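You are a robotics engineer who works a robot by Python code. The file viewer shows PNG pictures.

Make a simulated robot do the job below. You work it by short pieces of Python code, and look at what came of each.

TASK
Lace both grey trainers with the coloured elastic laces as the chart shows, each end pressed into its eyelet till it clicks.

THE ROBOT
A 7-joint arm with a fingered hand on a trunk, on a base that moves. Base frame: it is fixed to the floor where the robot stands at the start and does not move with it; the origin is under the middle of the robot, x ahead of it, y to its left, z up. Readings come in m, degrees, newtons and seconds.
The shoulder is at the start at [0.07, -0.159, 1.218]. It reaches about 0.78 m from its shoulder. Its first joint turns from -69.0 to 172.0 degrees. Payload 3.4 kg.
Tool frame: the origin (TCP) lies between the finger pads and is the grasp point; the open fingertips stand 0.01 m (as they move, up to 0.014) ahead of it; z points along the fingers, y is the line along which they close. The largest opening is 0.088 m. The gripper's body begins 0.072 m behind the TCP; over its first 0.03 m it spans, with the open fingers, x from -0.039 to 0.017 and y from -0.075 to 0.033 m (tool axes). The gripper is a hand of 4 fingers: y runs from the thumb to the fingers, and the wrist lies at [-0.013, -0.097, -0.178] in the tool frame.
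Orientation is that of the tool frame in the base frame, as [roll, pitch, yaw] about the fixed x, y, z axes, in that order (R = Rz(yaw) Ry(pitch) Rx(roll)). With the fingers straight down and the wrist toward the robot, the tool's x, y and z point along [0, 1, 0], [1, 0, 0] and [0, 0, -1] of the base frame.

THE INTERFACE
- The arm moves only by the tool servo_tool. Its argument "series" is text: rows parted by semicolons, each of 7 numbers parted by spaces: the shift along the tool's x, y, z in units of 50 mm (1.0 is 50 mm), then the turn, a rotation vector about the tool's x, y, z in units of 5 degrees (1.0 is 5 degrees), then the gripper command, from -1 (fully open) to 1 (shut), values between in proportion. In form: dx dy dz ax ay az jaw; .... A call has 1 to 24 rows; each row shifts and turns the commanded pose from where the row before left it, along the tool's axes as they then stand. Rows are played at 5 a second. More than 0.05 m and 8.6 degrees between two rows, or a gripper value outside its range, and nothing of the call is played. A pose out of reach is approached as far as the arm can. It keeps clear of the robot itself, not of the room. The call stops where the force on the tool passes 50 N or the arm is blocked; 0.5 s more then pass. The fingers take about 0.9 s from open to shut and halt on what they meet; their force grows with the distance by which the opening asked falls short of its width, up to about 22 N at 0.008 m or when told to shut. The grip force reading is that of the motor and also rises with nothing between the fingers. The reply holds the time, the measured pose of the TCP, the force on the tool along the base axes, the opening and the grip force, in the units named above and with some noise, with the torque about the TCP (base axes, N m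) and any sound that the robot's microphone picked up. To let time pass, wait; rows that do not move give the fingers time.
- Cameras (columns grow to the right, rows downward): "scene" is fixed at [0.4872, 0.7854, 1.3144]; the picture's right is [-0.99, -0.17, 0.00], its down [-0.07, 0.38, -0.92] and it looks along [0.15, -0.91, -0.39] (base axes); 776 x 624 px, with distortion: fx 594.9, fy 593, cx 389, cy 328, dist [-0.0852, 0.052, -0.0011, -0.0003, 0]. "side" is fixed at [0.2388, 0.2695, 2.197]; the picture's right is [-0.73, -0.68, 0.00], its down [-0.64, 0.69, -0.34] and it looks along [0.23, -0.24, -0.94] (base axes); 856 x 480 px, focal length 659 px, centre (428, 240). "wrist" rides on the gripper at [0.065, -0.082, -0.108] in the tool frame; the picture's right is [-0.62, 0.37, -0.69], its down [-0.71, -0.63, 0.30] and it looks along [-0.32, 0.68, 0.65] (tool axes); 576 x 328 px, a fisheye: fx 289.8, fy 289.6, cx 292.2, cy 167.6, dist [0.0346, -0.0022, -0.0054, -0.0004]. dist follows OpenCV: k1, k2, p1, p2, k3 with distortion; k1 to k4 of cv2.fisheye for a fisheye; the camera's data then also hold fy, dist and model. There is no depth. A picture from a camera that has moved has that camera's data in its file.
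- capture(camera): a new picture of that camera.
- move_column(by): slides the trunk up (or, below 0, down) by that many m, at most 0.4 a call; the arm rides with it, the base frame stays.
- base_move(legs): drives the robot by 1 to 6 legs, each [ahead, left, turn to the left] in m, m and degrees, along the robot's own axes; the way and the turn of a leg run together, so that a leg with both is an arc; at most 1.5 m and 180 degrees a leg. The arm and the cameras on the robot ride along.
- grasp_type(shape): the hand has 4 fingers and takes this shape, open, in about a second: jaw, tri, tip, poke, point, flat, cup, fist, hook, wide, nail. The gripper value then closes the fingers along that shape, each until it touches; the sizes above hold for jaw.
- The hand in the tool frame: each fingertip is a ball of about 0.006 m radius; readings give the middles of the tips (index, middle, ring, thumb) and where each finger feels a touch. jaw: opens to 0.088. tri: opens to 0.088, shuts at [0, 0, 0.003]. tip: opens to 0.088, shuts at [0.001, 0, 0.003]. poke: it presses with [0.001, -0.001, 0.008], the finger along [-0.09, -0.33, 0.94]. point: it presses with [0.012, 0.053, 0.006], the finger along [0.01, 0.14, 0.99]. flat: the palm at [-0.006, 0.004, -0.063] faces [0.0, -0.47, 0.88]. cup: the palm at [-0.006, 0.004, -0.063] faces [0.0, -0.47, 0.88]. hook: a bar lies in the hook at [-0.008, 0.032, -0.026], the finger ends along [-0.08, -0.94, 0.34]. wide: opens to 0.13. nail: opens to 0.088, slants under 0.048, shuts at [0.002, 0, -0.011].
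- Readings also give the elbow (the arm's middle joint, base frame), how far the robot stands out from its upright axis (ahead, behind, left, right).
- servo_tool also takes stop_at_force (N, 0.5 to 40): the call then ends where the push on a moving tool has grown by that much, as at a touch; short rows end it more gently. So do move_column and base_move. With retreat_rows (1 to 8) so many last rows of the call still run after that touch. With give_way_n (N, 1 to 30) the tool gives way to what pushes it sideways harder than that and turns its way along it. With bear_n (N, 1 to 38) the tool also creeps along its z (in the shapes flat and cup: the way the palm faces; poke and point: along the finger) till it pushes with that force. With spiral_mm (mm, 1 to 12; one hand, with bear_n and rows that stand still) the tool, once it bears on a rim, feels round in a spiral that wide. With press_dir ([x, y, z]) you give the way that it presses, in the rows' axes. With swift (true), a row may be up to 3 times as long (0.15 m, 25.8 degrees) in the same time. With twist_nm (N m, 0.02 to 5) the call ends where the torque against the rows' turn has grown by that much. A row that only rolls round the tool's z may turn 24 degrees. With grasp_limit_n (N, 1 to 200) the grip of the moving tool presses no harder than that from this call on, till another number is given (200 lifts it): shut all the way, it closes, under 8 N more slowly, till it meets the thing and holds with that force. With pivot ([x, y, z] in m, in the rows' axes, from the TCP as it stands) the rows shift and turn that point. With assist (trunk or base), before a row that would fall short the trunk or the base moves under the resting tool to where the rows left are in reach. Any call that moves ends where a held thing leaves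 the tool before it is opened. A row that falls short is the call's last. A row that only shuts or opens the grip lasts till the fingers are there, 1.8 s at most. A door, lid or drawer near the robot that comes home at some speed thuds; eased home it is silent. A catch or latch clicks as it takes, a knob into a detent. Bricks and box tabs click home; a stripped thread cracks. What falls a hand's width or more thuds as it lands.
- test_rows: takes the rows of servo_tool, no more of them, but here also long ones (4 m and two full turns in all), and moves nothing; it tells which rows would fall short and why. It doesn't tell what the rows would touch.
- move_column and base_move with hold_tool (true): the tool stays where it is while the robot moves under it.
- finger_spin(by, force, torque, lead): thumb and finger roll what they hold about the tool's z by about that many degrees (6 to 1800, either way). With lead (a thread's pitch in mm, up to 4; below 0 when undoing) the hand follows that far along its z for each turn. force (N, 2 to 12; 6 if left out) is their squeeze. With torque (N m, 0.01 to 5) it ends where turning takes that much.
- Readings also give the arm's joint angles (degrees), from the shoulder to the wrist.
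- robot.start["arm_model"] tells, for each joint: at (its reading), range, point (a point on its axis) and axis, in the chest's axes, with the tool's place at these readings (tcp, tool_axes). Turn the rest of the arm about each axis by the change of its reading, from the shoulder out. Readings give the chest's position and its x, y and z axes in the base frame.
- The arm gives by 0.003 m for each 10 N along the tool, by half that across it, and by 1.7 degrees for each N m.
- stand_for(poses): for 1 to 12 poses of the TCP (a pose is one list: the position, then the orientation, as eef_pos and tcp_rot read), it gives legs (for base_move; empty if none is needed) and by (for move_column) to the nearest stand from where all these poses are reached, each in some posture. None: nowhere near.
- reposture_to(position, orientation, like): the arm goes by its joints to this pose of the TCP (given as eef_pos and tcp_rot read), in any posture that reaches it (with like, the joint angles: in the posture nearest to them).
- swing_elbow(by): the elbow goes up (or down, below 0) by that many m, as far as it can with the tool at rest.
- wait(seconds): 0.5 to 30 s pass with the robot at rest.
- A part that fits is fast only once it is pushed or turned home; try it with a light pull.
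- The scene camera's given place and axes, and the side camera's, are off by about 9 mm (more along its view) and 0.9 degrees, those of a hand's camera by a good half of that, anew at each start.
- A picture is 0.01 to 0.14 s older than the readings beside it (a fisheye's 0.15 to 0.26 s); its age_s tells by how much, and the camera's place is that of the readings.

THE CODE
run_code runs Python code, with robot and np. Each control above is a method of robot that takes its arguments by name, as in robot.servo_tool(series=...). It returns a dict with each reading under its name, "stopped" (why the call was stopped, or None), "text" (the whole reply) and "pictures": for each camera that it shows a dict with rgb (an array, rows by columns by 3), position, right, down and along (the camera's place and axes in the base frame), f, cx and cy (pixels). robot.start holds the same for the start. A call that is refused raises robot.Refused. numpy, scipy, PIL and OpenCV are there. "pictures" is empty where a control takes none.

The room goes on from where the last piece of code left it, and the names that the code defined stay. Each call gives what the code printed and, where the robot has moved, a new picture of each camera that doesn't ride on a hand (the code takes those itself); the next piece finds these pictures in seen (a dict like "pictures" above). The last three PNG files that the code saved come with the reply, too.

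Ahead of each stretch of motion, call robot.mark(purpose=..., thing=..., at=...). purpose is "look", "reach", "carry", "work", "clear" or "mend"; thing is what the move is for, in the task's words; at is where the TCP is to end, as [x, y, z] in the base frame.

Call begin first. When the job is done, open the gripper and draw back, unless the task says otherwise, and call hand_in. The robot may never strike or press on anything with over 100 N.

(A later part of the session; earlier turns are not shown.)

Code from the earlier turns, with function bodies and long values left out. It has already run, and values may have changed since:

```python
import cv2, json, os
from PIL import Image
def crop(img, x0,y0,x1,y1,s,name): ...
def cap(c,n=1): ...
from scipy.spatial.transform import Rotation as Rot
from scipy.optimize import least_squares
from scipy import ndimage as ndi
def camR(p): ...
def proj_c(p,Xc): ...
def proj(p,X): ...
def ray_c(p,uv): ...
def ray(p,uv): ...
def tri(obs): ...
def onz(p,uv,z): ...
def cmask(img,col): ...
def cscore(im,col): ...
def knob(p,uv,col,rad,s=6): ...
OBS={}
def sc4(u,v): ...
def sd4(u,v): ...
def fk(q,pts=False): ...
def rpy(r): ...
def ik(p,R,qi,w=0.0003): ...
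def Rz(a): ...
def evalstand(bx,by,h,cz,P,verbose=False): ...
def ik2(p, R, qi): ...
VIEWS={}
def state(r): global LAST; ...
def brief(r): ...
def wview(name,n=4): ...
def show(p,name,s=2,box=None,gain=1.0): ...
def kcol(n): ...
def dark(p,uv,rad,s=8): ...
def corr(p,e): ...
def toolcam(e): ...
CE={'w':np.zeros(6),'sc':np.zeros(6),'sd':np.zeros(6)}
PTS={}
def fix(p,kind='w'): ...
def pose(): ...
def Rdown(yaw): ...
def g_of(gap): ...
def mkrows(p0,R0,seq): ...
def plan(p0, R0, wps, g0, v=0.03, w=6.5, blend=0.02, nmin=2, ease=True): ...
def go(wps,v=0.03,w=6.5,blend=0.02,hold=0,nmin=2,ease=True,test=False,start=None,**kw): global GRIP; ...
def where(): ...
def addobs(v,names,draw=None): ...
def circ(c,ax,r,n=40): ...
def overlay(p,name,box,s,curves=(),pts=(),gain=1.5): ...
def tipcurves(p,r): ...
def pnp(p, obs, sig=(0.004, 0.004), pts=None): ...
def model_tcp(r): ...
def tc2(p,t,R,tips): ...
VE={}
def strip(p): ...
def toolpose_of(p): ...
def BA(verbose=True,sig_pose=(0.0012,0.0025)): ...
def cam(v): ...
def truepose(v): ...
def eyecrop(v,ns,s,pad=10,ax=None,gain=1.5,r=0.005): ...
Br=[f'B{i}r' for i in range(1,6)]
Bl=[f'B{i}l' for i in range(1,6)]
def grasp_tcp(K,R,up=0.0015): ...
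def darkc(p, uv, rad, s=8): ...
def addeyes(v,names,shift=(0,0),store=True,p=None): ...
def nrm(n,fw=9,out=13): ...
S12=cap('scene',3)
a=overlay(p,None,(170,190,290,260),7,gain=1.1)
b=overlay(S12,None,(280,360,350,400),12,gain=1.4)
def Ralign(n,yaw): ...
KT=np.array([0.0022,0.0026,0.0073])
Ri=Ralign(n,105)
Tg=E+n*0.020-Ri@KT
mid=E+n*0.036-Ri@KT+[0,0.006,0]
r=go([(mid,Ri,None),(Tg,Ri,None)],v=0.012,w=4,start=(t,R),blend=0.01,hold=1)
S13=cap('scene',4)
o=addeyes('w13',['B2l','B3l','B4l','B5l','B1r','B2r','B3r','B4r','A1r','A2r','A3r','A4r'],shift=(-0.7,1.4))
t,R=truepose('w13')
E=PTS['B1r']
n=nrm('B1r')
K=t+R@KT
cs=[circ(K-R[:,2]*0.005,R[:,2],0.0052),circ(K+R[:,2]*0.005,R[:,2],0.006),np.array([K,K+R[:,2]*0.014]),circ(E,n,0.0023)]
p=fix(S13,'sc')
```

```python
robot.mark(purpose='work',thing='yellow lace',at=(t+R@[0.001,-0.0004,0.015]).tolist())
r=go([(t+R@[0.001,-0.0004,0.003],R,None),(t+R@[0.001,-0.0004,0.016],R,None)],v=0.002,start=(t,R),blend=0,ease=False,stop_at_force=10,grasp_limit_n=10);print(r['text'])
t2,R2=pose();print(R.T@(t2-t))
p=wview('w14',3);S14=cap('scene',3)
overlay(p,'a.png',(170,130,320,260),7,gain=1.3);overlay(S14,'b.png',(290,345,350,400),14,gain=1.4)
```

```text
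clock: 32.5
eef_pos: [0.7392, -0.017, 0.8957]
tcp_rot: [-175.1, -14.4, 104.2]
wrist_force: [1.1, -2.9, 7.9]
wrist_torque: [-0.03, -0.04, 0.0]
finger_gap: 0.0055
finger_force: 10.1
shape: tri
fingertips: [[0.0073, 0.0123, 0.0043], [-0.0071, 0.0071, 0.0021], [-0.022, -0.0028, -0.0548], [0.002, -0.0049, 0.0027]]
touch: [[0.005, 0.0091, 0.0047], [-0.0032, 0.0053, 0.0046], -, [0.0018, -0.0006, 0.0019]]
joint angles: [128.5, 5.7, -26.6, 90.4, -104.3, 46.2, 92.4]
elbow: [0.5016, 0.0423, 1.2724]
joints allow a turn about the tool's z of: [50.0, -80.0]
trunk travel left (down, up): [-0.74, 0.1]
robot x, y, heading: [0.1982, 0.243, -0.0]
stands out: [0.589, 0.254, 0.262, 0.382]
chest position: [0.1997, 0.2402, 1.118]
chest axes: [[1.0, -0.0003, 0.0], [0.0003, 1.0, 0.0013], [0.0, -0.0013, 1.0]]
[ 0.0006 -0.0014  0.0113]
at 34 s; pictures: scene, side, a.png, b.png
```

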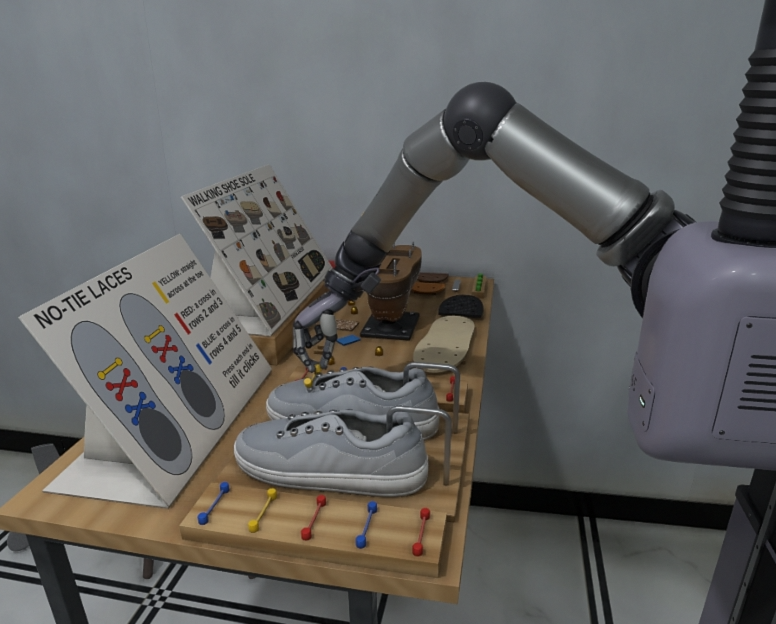

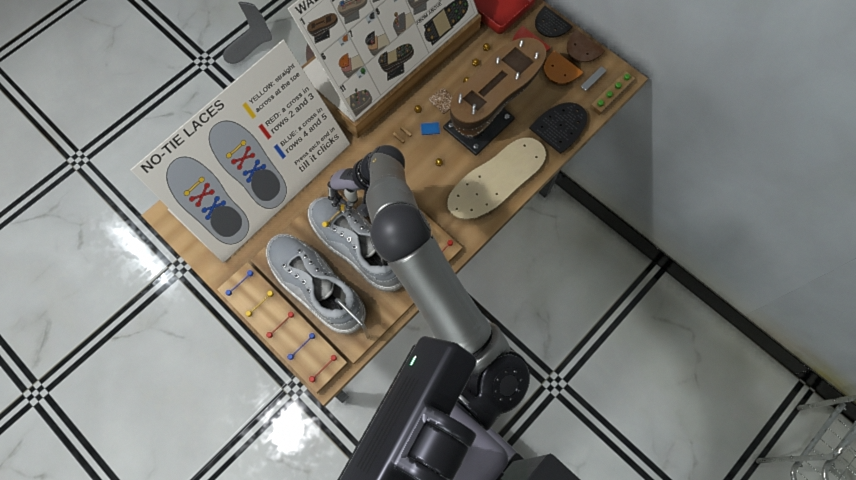

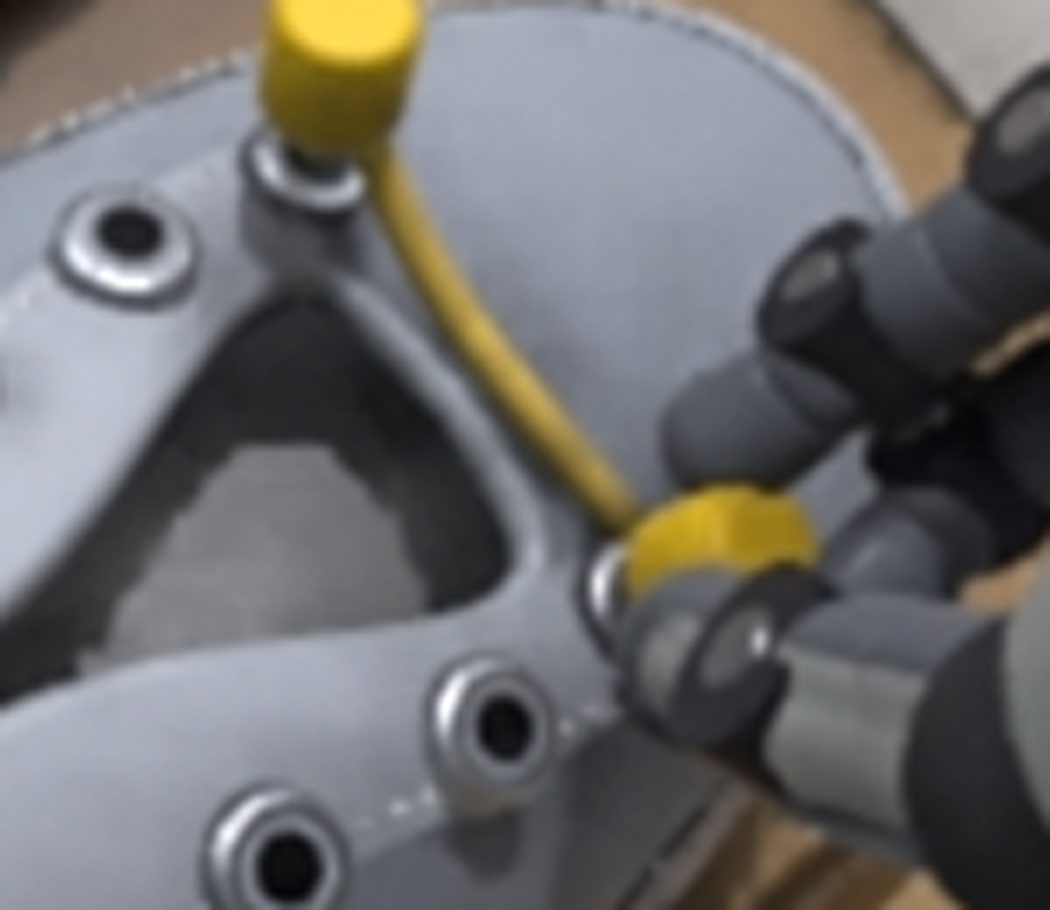

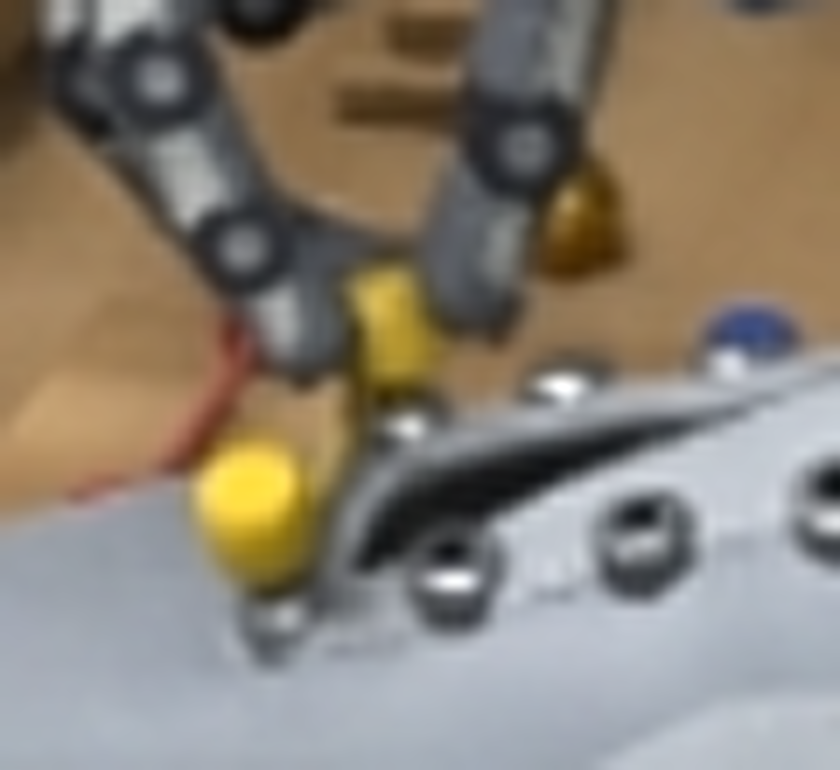

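```python
p=wview('w14',4);S14=cap('scene',4);D14=cap('side',4)
o=addeyes('w14',['B2l','B3l','B4l','B5l','B2r','B3r','B4r']);D,idx,names=BA(False)
p=cam('w14');t,R=truepose('w14');print('eyelet in tool',R.T@(PTS['B1r']-t))
u=proj(p,PTS['B1l']+[0,0.004,0.013])[0];k=knob(p,u,'y',10);ks=knob(S14,(308,381),'y',4.5)
X,res=tri([(p,k[0]),(fix(S14,'sc'),ks[0])]);print(X-PTS['B1l'],res)
overlay(p,'a.png',(170,110,320,260),7,gain=1.3);overlay(S14,'b.png',(290,345,350,400),14,gain=1.4)
```

```text
eyelet in tool [0.0019 0.0023 0.014 ]
[-0.0061  0.0089  0.0107] [array([ 1. , -0.8]), array([0.4, 0.2])]
at 35 s; pictures: a.png, b.png
```

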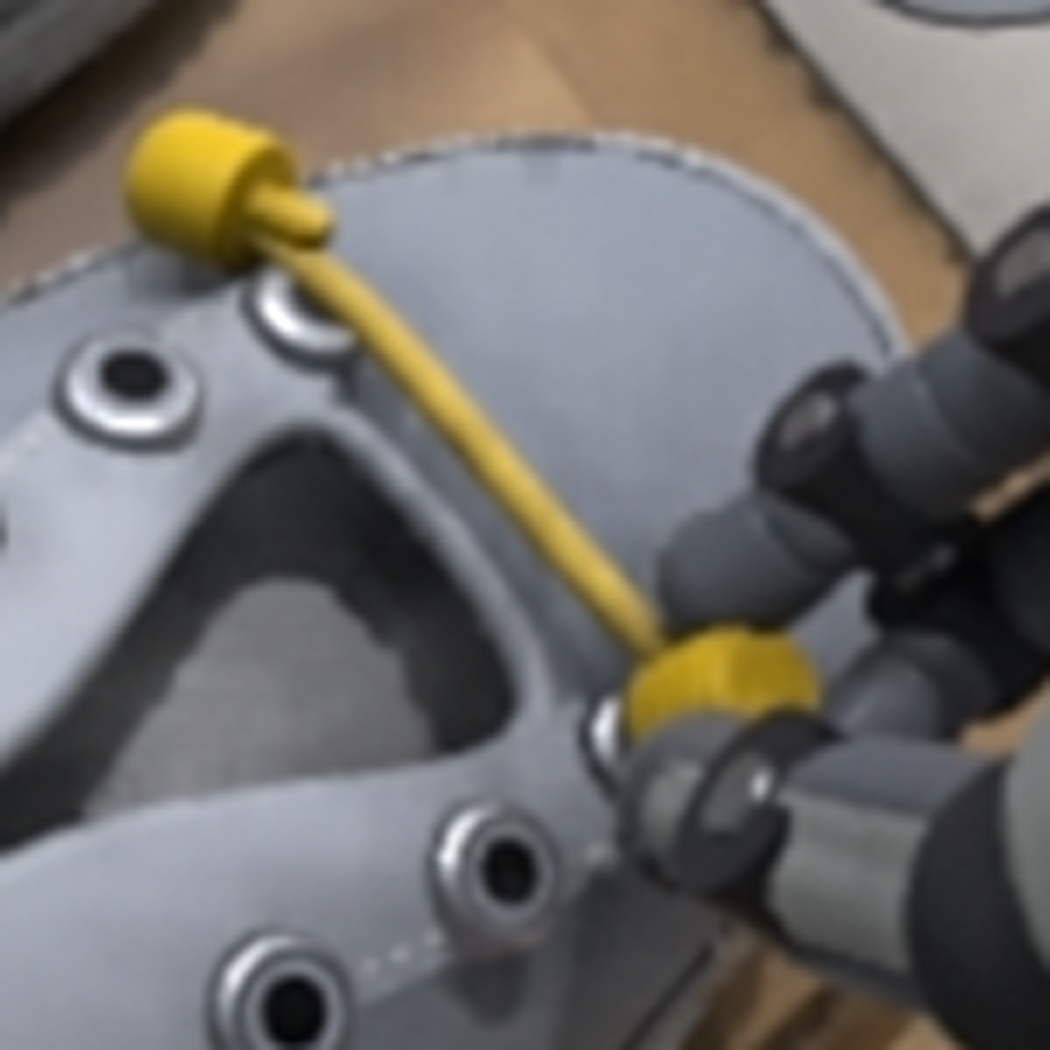

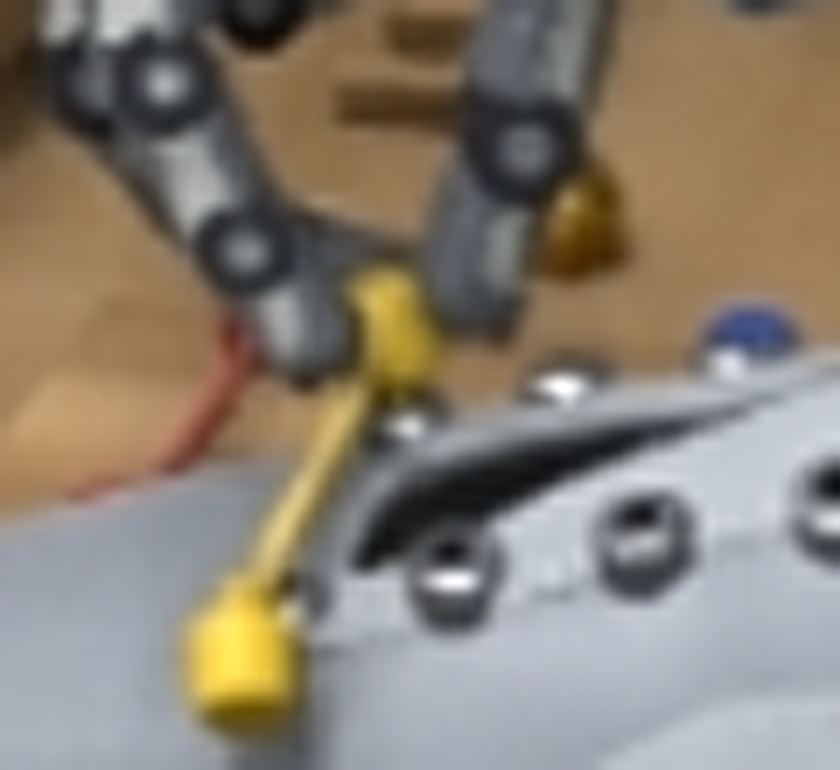

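```python
robot.mark(purpose='mend',thing='yellow lace',at=(PTS['B1l']+[0,0,0.09]).tolist())
t,R=truepose('w14')
r=go([(t-R@[0,0,0.008],R,None)],v=0.003,start=(t,R),ease=False,hold=2);brief(r);print(r['fingertips'])
t2,R2=pose();print(R.T@(t2-toolpose_of(VIEWS['w14'])[0]))
p=wview('w15',3);S=cap('scene',3)
overlay(p,'a.png',(170,110,320,260),7,gain=1.3);overlay(S,'b.png',(290,345,350,400),14,gain=1.4)
```

```text
{'stopped': None, 'clock': 37.0, 'eef_pos': [0.7409, -0.0167, 0.9004], 'tcp_rot': [-174.7, -14.6, 104.2], 'wrist_force': [0.0, -0.9, -0.3], 'finger_gap': 0.0027, 'finger_force': 4.8, 'joint angles': [128.9, 5.3, -27.1, 90.3, -104.8, 46.9, 93.3]}
   >> mean force: [-0.1, -0.53, 0.0] | touch: [[0.0056, 0.0079, 0.0059], [-0.0038, 0.0038, 0.0064], -, [0.0003, -0.0012, 0.0056]] | joints allow a turn about the tool's z of: [50.0, -80.0]
[[0.0083, 0.0096, 0.0039], [-0.007, 0.0063, 0.0017], [-0.0211, -0.0045, -0.0524], [0.0007, -0.0049, 0.002]]
[-0.0003  0.0004 -0.0044]
at 37 s; pictures: scene, side, a.png, b.png
```

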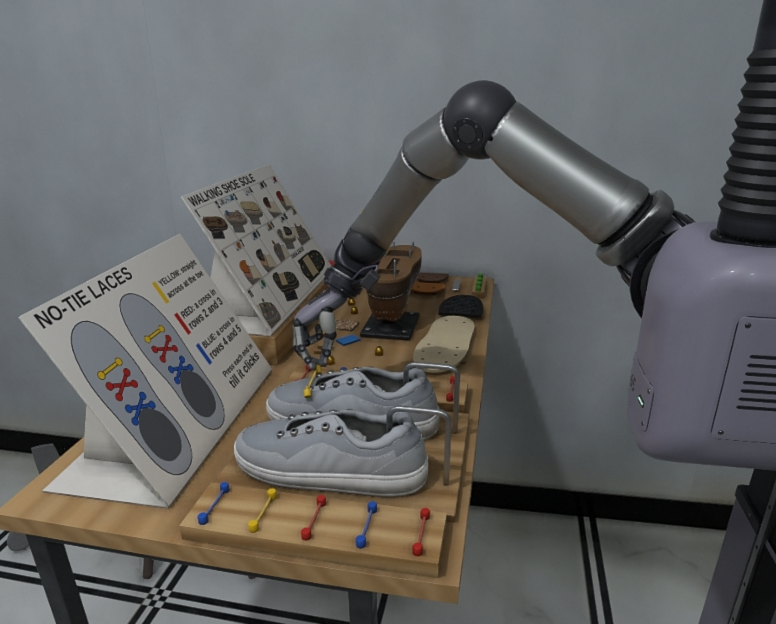

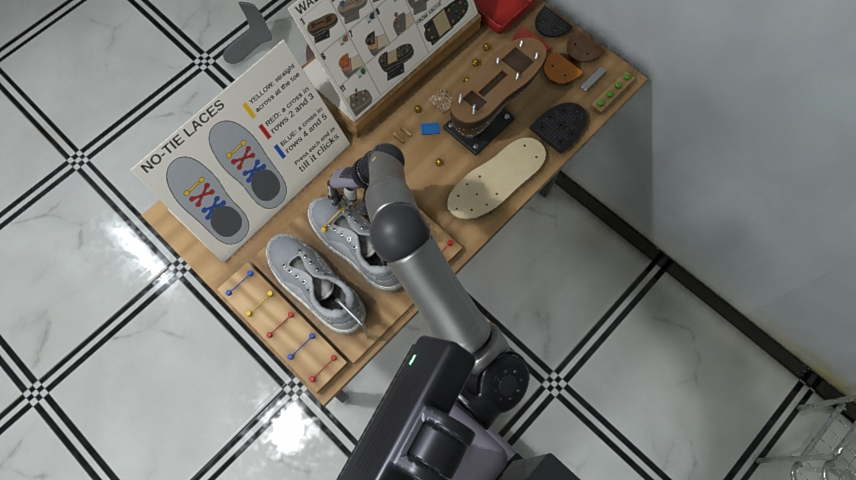

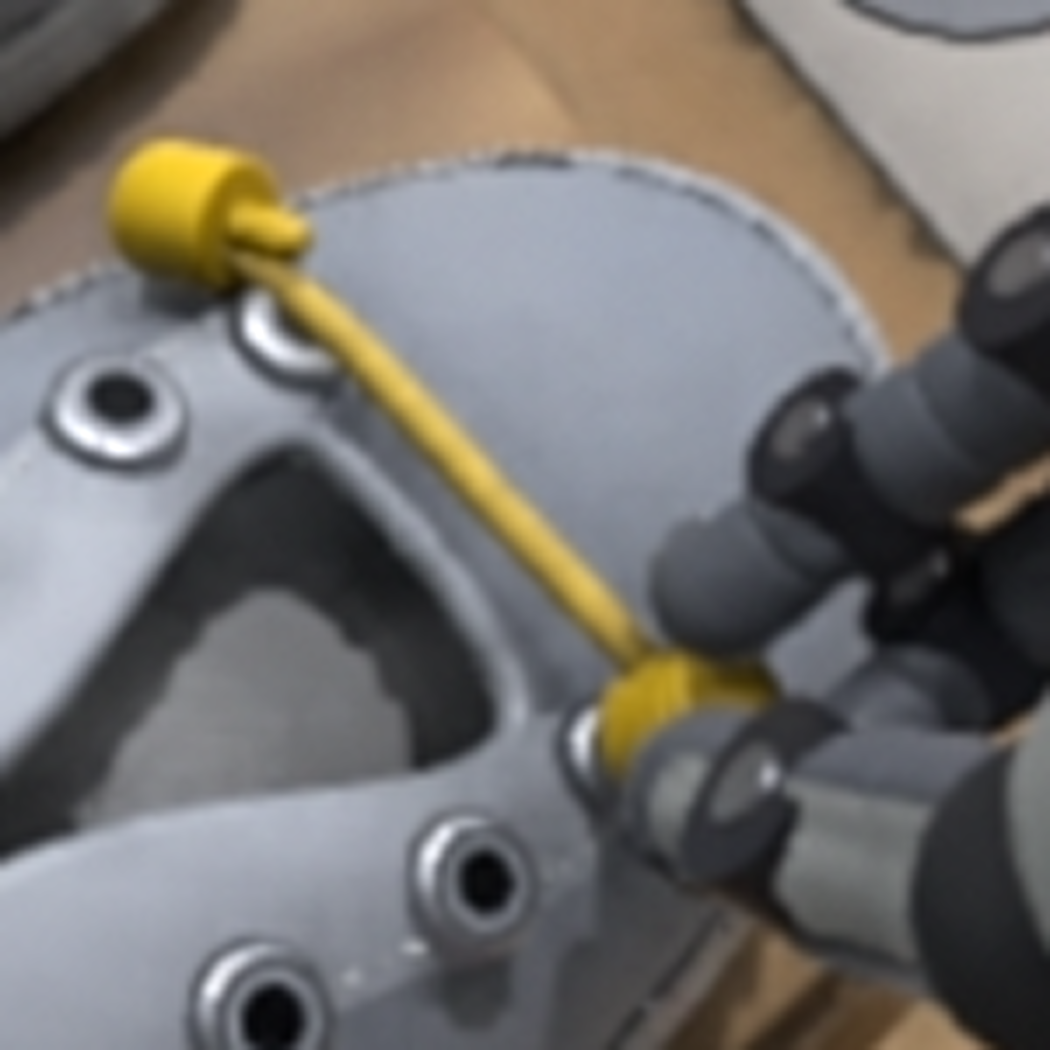

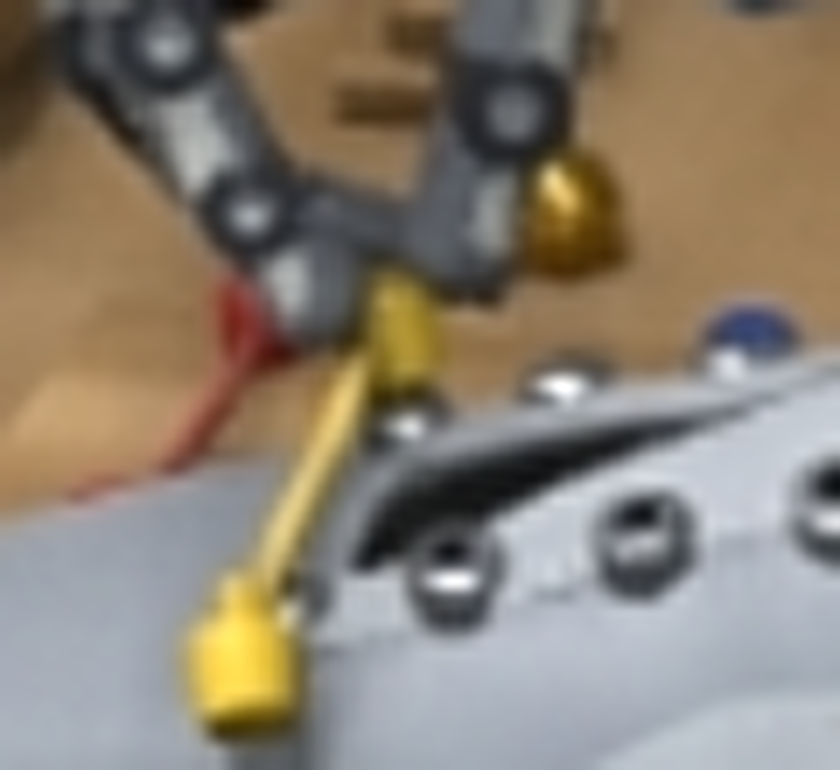

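```python
o=addeyes('w15',['B2l','B3l','B4l','B5l','B2r','B3r','B4r'])
def locate(v,obs):
    # place one view against the map; returns true tool pose
    b=strip(VIEWS[v]);X=np.array([PTS[n] for n in obs]);U=np.array([obs[n] for n in obs])
    def f(e):
        c=corr(b,e);t,_=toolpose_of(c)
        return np.r_[((proj(corr(c,CE['w']),X)-U)/0.25).ravel(),e[:3]/0.0015,e[3:]/0.002,(t-b['tcp'])/0.0015]
    s=least_squares(f,np.zeros(6),x_scale=0.001,loss='soft_l1',f_scale=1.5);VE[v]=s.x
    res=proj(cam(v),X)-U
    return truepose(v),res
(t,R),res=locate('w15',o);print(np.abs(res).max(),R.T@(PTS['B1r']-t))
n=nrm('B1r');Rg=Ralign(n,130);E=PTS['B1r']
T=E+n*0.017-Rg@[0,0.003,0]
r=go([(t-R@[0,0,0.002],R,g_of(0.022)),(T,Rg,g_of(0.022))],start=(t,R),v=0.004,w=7);brief(r);print(r['fingertips'])
p=wview('w16',3);S16=cap('scene',3)
overlay(p,'a.png',(170,110,320,260),7,gain=1.3);overlay(S16,'b.png',(290,345,350,400),14,gain=1.4)
```

```text
0.059930832413698454 [0.0011 0.0026 0.0183]
{'stopped': None, 'clock': 38.8, 'eef_pos': [0.74, -0.0169, 0.8993], 'tcp_rot': [178.3, -15.8, 130.5], 'wrist_force': [0.1, -0.3, 0.1], 'finger_gap': 0.0228, 'finger_force': 0.2, 'joint angles': [123.5, 13.5, -24.2, 77.7, -114.5, 62.5, 79.5]}
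   >> joints allow a turn about the tool's z of: [70.0, -50.0]
[[0.0084, 0.0163, 0.0032], [-0.0071, 0.0164, 0.004], [-0.0213, -0.0061, -0.046], [0.0005, -0.0186, 0.0027]]
at 39 s; pictures: scene, side, a.png, b.png
```

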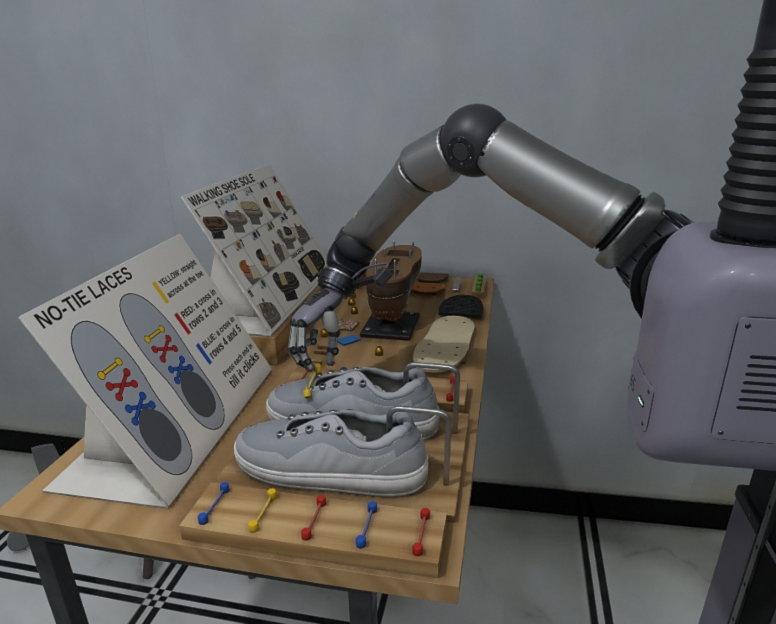

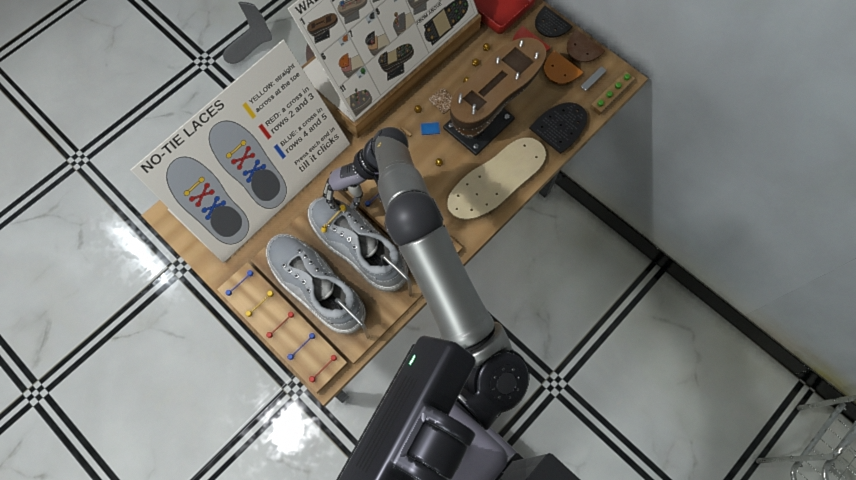

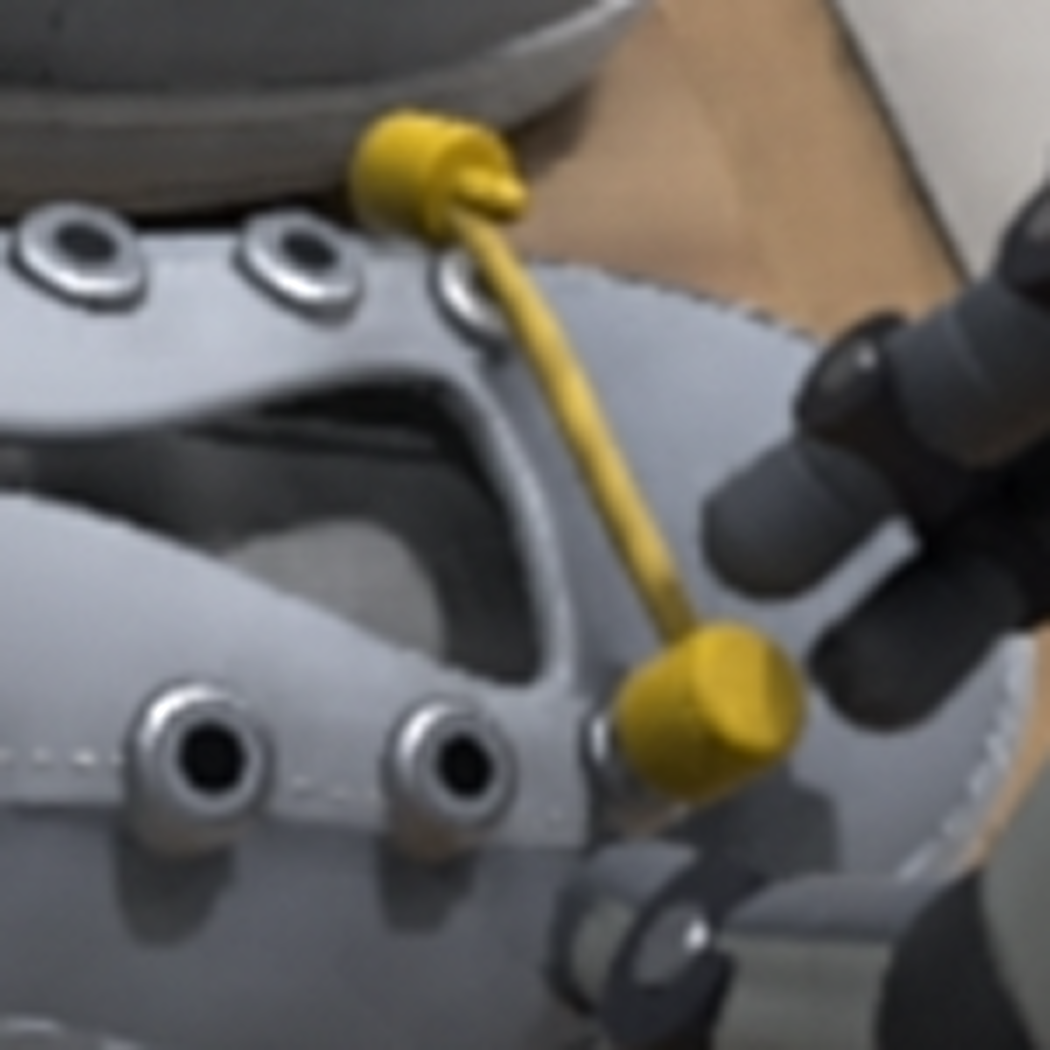

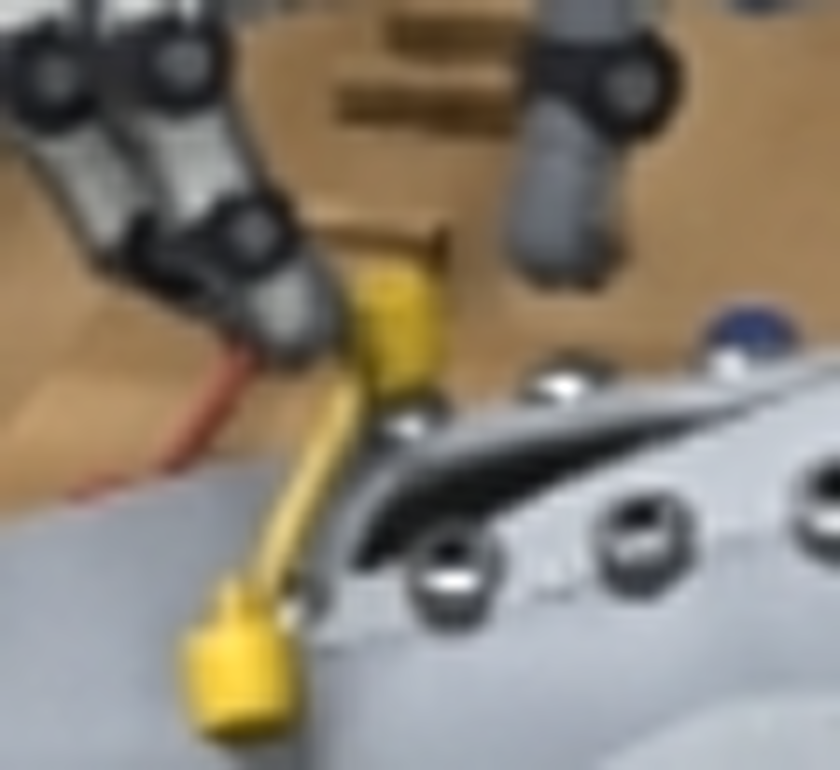

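```python
PROF=[(0.006,-0.005),(0.006,0.0035),(0.005,0.005)]
def contour(p,uv,col,rad,s=6,thr=0.5,op=0.9):
    x0,y0=max(int(uv[0]-2.2*rad),0),max(int(uv[1]-2.2*rad),0);n=int(4.4*rad)+2
    im=cv2.resize(p['avg'][y0:y0+n,x0:x0+n],None,fx=s,fy=s,interpolation=cv2.INTER_CUBIC)
    sc=cscore(im,col);yy,xx=np.mgrid[:sc.shape[0],:sc.shape[1]];rr=np.hypot(x0+(xx+.5)/s-.5-uv[0],y0+(yy+.5)/s-.5-uv[1])
    pk=np.percentile(sc[rr<rad*0.8],60);bg=np.median(sc[rr>rad*1.5])
    m0=ndi.binary_fill_holes(sc>bg+thr*(pk-bg)).astype(np.uint8);k=int(rad*s*op)|1
    m=cv2.morphologyEx(m0,cv2.MORPH_OPEN,cv2.getStructuringElement(cv2.MORPH_ELLIPSE,(k,k)))
    lab,nn=ndi.label(m)
    if nn==0: return np.zeros((0,2))
    ks=[rr[lab==i].mean() for i in range(1,nn+1)];m=(lab==1+int(np.argmin(ks))).astype(np.uint8)
    c=max(cv2.findContours(m,cv2.RETR_EXTERNAL,cv2.CHAIN_APPROX_NONE)[0],key=len)[:,0,:]
    er=cv2.erode(m0,np.ones((5,5),np.uint8));c=c[er[c[:,1],c[:,0]]==0][::4]
    return np.array([x0,y0])+(c+.5)/s-.5
from scipy.spatial import ConvexHull
def kpts(C,ax,prof=None): return np.vstack([circ(C+ax*z,ax,r,48)[:-1] for r,z in (prof or PROF)])
def sdist(p,C,ax,U,prof=None):
    h=ConvexHull(proj(p,kpts(C,ax,prof)));return (U@h.equations[:,:2].T+h.equations[:,2]).max(1)
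def kcurves(C,ax): return [circ(C+ax*z,ax,r) for r,z in PROF]+[np.array([C,C-ax*0.014])]
def axv(a,b): v=np.array([a,b,1.]);return v/np.linalg.norm(v)
# knob profile from upright knobs in near views
data=[]
for v,ns in [('w5',['R30','R31','R40','R41','R20']),('w4',['R30','R31','R40','R41','R21']),('w9',['R40','R20'])]:
    p=cam(v)
    for n in ns: data.append((strip(p),PTS[n],contour(p,OBS[n][v],kcol(n),0.0068*290/np.linalg.norm(PTS[n]-p['position']))))
def f(x):
    pr=[(x[0],-x[1]/2),(x[2],x[1]/2-0.001),(x[3],x[1]/2)]
    return np.concatenate([sdist(p,C+np.r_[x[4+2*i:6+2*i],0],np.array([0,0,1.]),U,pr) for i,(p,C,U) in enumerate(data)])
s=least_squares(f,np.r_[0.006,0.01,0.0058,0.005,np.zeros(2*len(data))],x_scale=0.001,loss='soft_l1',f_scale=0.3);print(s.x[:4]*1000,np.sqrt((s.fun**2).mean()))
x=s.x;PROF=[(x[0],-x[1]/2),(x[2],x[1]/2-0.001),(x[3],x[1]/2)]
o=addeyes('w16',['B2l','B3l','B4l','B5l','B2r','B3r','B4r','B5r'],shift=(-0.5,1));(t,R),res=locate('w16',o);print(np.abs(res).max())
p=cam('w16');E=PTS['B1r']
U=contour(p,(271.5,211.5),'y',13)
f=lambda x:sdist(p,E+axv(x[0],x[1])*x[2],axv(x[0],x[1]),U)
s=least_squares(f,[0.15,-0.23,0.008],x_scale=[0.1,0.1,0.001],loss='soft_l1',f_scale=0.3);x=s.x
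print('fw,side deg',np.degrees(np.arctan(x[:2])),'centre above eyelet',x[2],np.sqrt((s.fun**2).mean()))
ax=axv(x[0],x[1]);K=E+ax*x[2];print('in tool',R.T@(K-t))
overlay(p,'a.png',(240,185,305,240),14,kcurves(K,ax))
```

```text
[5.5774 9.1188 5.7683 5.0675] 0.65172596404156
0.22570106769147458
fw,side deg [-5.9361 -5.4059] centre above eyelet 0.011719392567923592 0.20709925390458894
in tool [0.0032 0.0021 0.0061]
at 39 s; pictures: a.png
```

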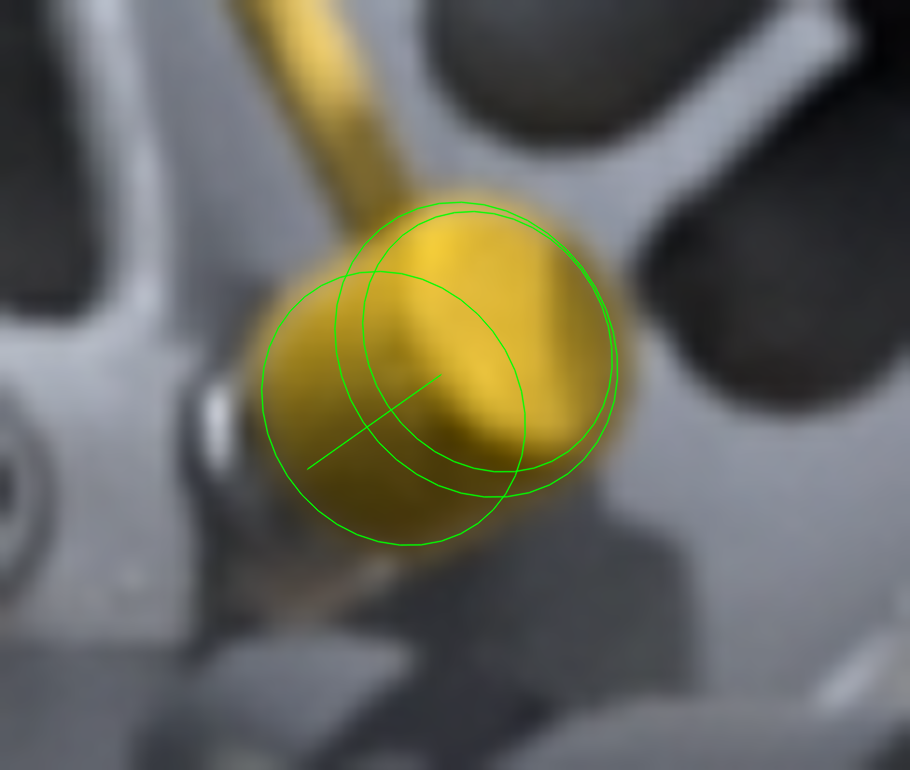

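```python
PROF=[(0.006,-0.005),(0.006,0.004),(0.005,0.005)]
k=knob(p,(271.5,211.5),'y',13);X,res=tri([(p,k[0]),(fix(S16,'sc'),(318.4,368.2))]);print(X-E,res,np.linalg.norm(X-E),R.T@(X-t))
ax=(X-E)/np.linalg.norm(X-E);print(np.degrees(np.arctan(ax[:2]/ax[2])))
a=overlay(p,None,(240,185,305,240),12,kcurves(X,ax));b=overlay(fix(S16,'sc'),None,(300,352,339,385),20,kcurves(X,ax))
Image.fromarray(np.vstack([a,b])).save('a.png')
```

```text
[-0.     -0.0003  0.0086] [array([-1.1,  0.4]), array([-0.3, -0.2])] 0.008613175556108316 [0.0022 0.0035 0.009 ]
[-0.1132 -1.8648]
at 39 s; pictures: a.png
```

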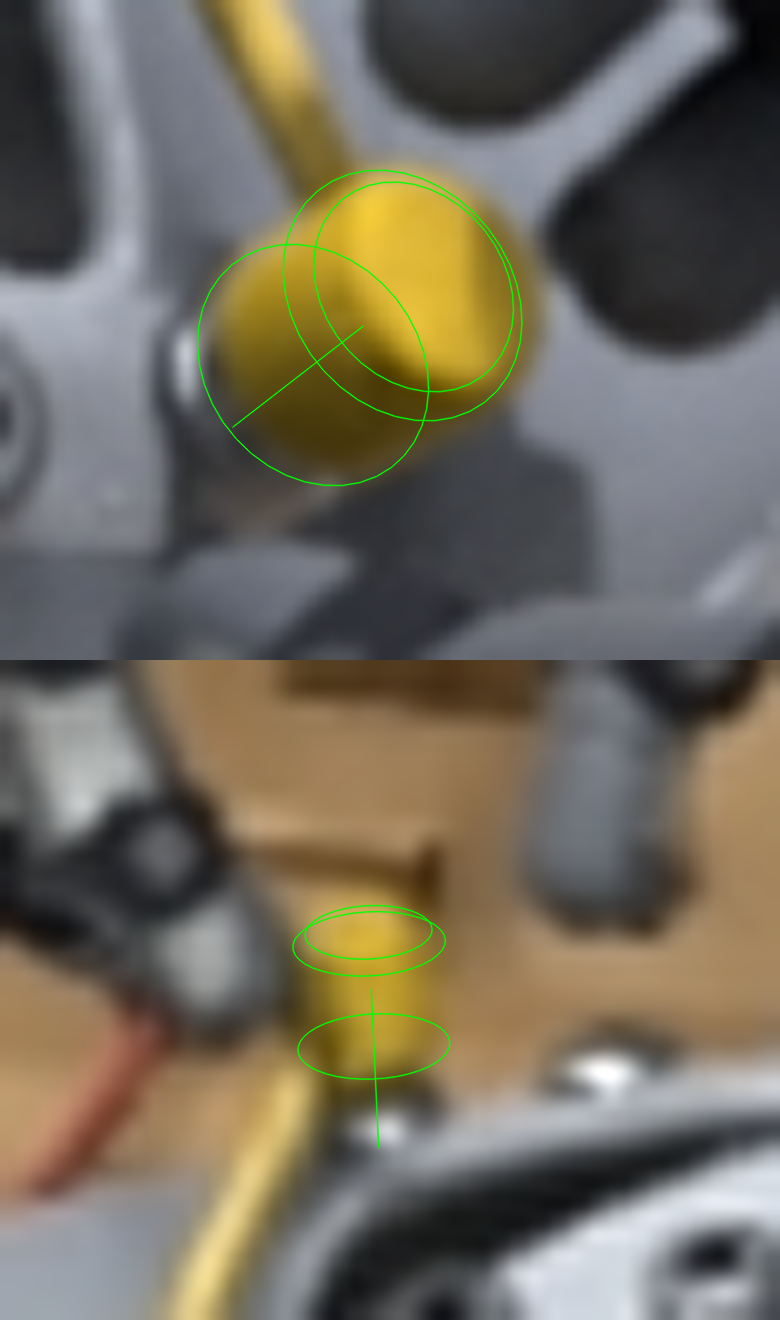

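```python
K=X+[0.0003,-0.0005,0.0005];n2=nrm('B1r',3,6);Rg=Ralign(n2,130)
T=K-Rg@[0.001,0.003,0.0025]
r=go([(T,Rg,g_of(0.022))],start=(t,R),v=0.003,w=4);brief(r)
r=go([(T,Rg,1.0)],start=(T,Rg),nmin=1,grasp_limit_n=8);brief(r);print(r['fingertips'])
p=wview('w17',2);a=overlay(p,None,(240,180,310,240),10)
r=go([(T+n2*0.004,Rg,None)],start=(T,Rg),v=0.002,ease=False,hold=3,stop_at_force=8);brief(r);print(r['fingertips'])
p=wview('w18',2);b=overlay(p,None,(240,180,310,240),10)
Image.fromarray(np.vstack([a,b])).save('a.png');overlay(cap('scene',3),'b.png',(290,345,350,400),14,gain=1.4)
```

```text
{'stopped': None, 'clock': 39.9, 'eef_pos': [0.7375, -0.0148, 0.8938], 'tcp_rot': [178.6, -6.7, 130.3], 'wrist_force': [-0.4, 0.1, 0.2], 'finger_gap': 0.0228, 'finger_force': 0.0, 'joint angles': [128.4, 11.9, -22.5, 87.0, -111.4, 51.4, 69.4]}
   >> joints allow a turn about the tool's z of: [60.0, -80.0]
{'stopped': None, 'clock': 41.6, 'eef_pos': [0.7375, -0.0144, 0.8937], 'tcp_rot': [178.6, -6.8, 130.3], 'wrist_force': [-0.3, 1.1, 0.0], 'finger_gap': 0.0072, 'finger_force': 5.3, 'joint angles': [128.5, 11.9, -22.4, 87.0, -111.5, 51.3, 69.5]}
   >> mean force: [0.16, 0.56, 0.24] | touch: [[0.0039, 0.0069, 0.0039], [-0.0037, 0.0096, 0.0031], -, [-0.0002, -0.0018, 0.0022]] | joints allow a turn about the tool's z of: [60.0, -80.0]
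[[0.0065, 0.0102, 0.0027], [-0.0072, 0.0135, 0.0025], [-0.0204, -0.0063, -0.0494], [0.0003, -0.0068, 0.002]]
{'stopped': None, 'clock': 43.3, 'eef_pos': [0.7392, -0.0139, 0.8969], 'tcp_rot': [178.2, -6.6, 130.4], 'wrist_force': [0.3, 0.6, -0.3], 'finger_gap': 0.0041, 'finger_force': 5.8, 'joint angles': [129.0, 11.9, -22.5, 87.3, -111.4, 51.4, 69.3]}
   >> mean force: [-0.92, 0.02, -1.41] | touch: [[0.0042, 0.0068, 0.0044], [-0.0051, 0.0092, 0.0033], -, [0.0005, -0.0017, 0.0031]] | joints allow a turn about the tool's z of: [60.0, -80.0]
[[0.0072, 0.0091, 0.0028], [-0.0079, 0.0125, 0.0034], [-0.0212, -0.0028, -0.0548], [0.0001, -0.0064, 0.0021]]
at 43 s; pictures: scene, side, a.png, b.png
```

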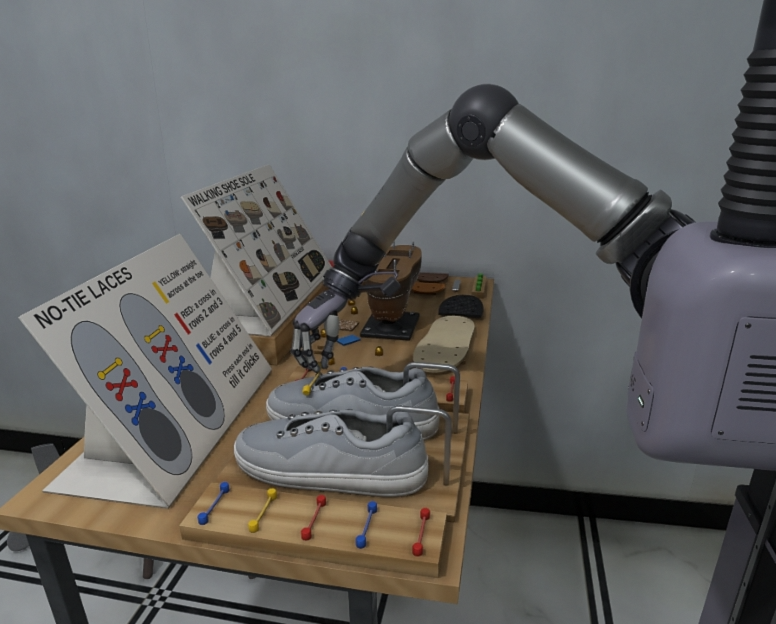

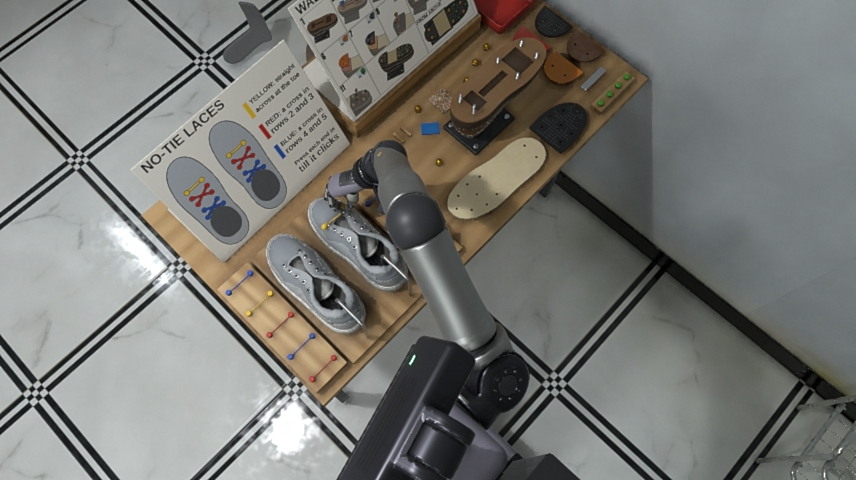

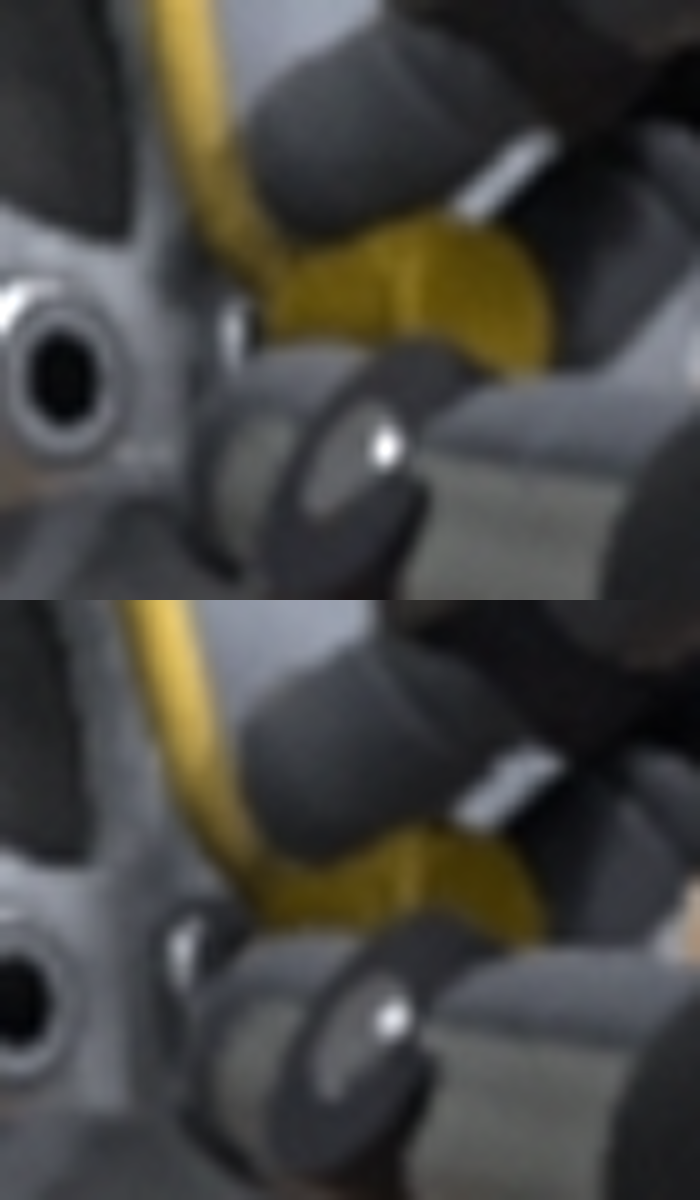

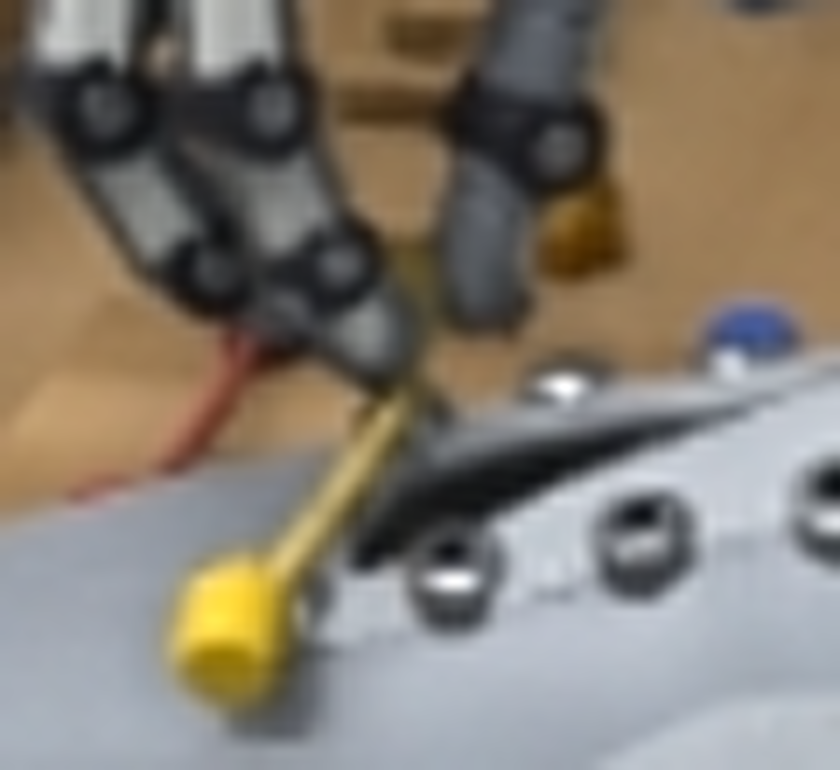

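```python
t=T+n2*0.004;R=Rg;Rh=Rdown(105);E=PTS['B1l']
Th=E+[0,0,0.024+0.060]-Rh@[0.0005,0.004,0.003]
r=go([(t+n2*0.014,R,None),(Th+[0,-0.012,-0.012],Rh,None),(Th,Rh,None)],start=(t,R),v=0.011,w=5,blend=0.012,grasp_limit_n=6,hold=2);brief(r);print(r['fingertips']);where();print(Th)
```

```text
{'stopped': None, 'clock': 46.2, 'eef_pos': [0.7359, 0.0338, 0.9693], 'tcp_rot': [180.0, -0.3, 105.4], 'wrist_force': [0.4, -1.5, 0.1], 'finger_gap': 0.0041, 'finger_force': 4.1, 'joint angles': [146.0, -7.4, -21.4, 106.8, -97.7, 32.2, 86.1]}
   >> mean force: [-0.07, -0.25, -0.07] | touch: [[0.0026, 0.0065, 0.0045], [-0.0045, 0.0083, 0.0028], -, [-0.0002, -0.0023, 0.0026]] | joints allow a turn about the tool's z of: [20.0, -200.0]
[[0.007, 0.0091, 0.0031], [-0.0079, 0.0125, 0.0034], [-0.0208, -0.0043, -0.0535], [0.0001, -0.0064, 0.0021]]
pose [0.7366 0.0324 0.9689] [-179.97   -0.23  105.27]
[0.7374 0.0331 0.969 ]
at 47 s; pictures: scene, side
```

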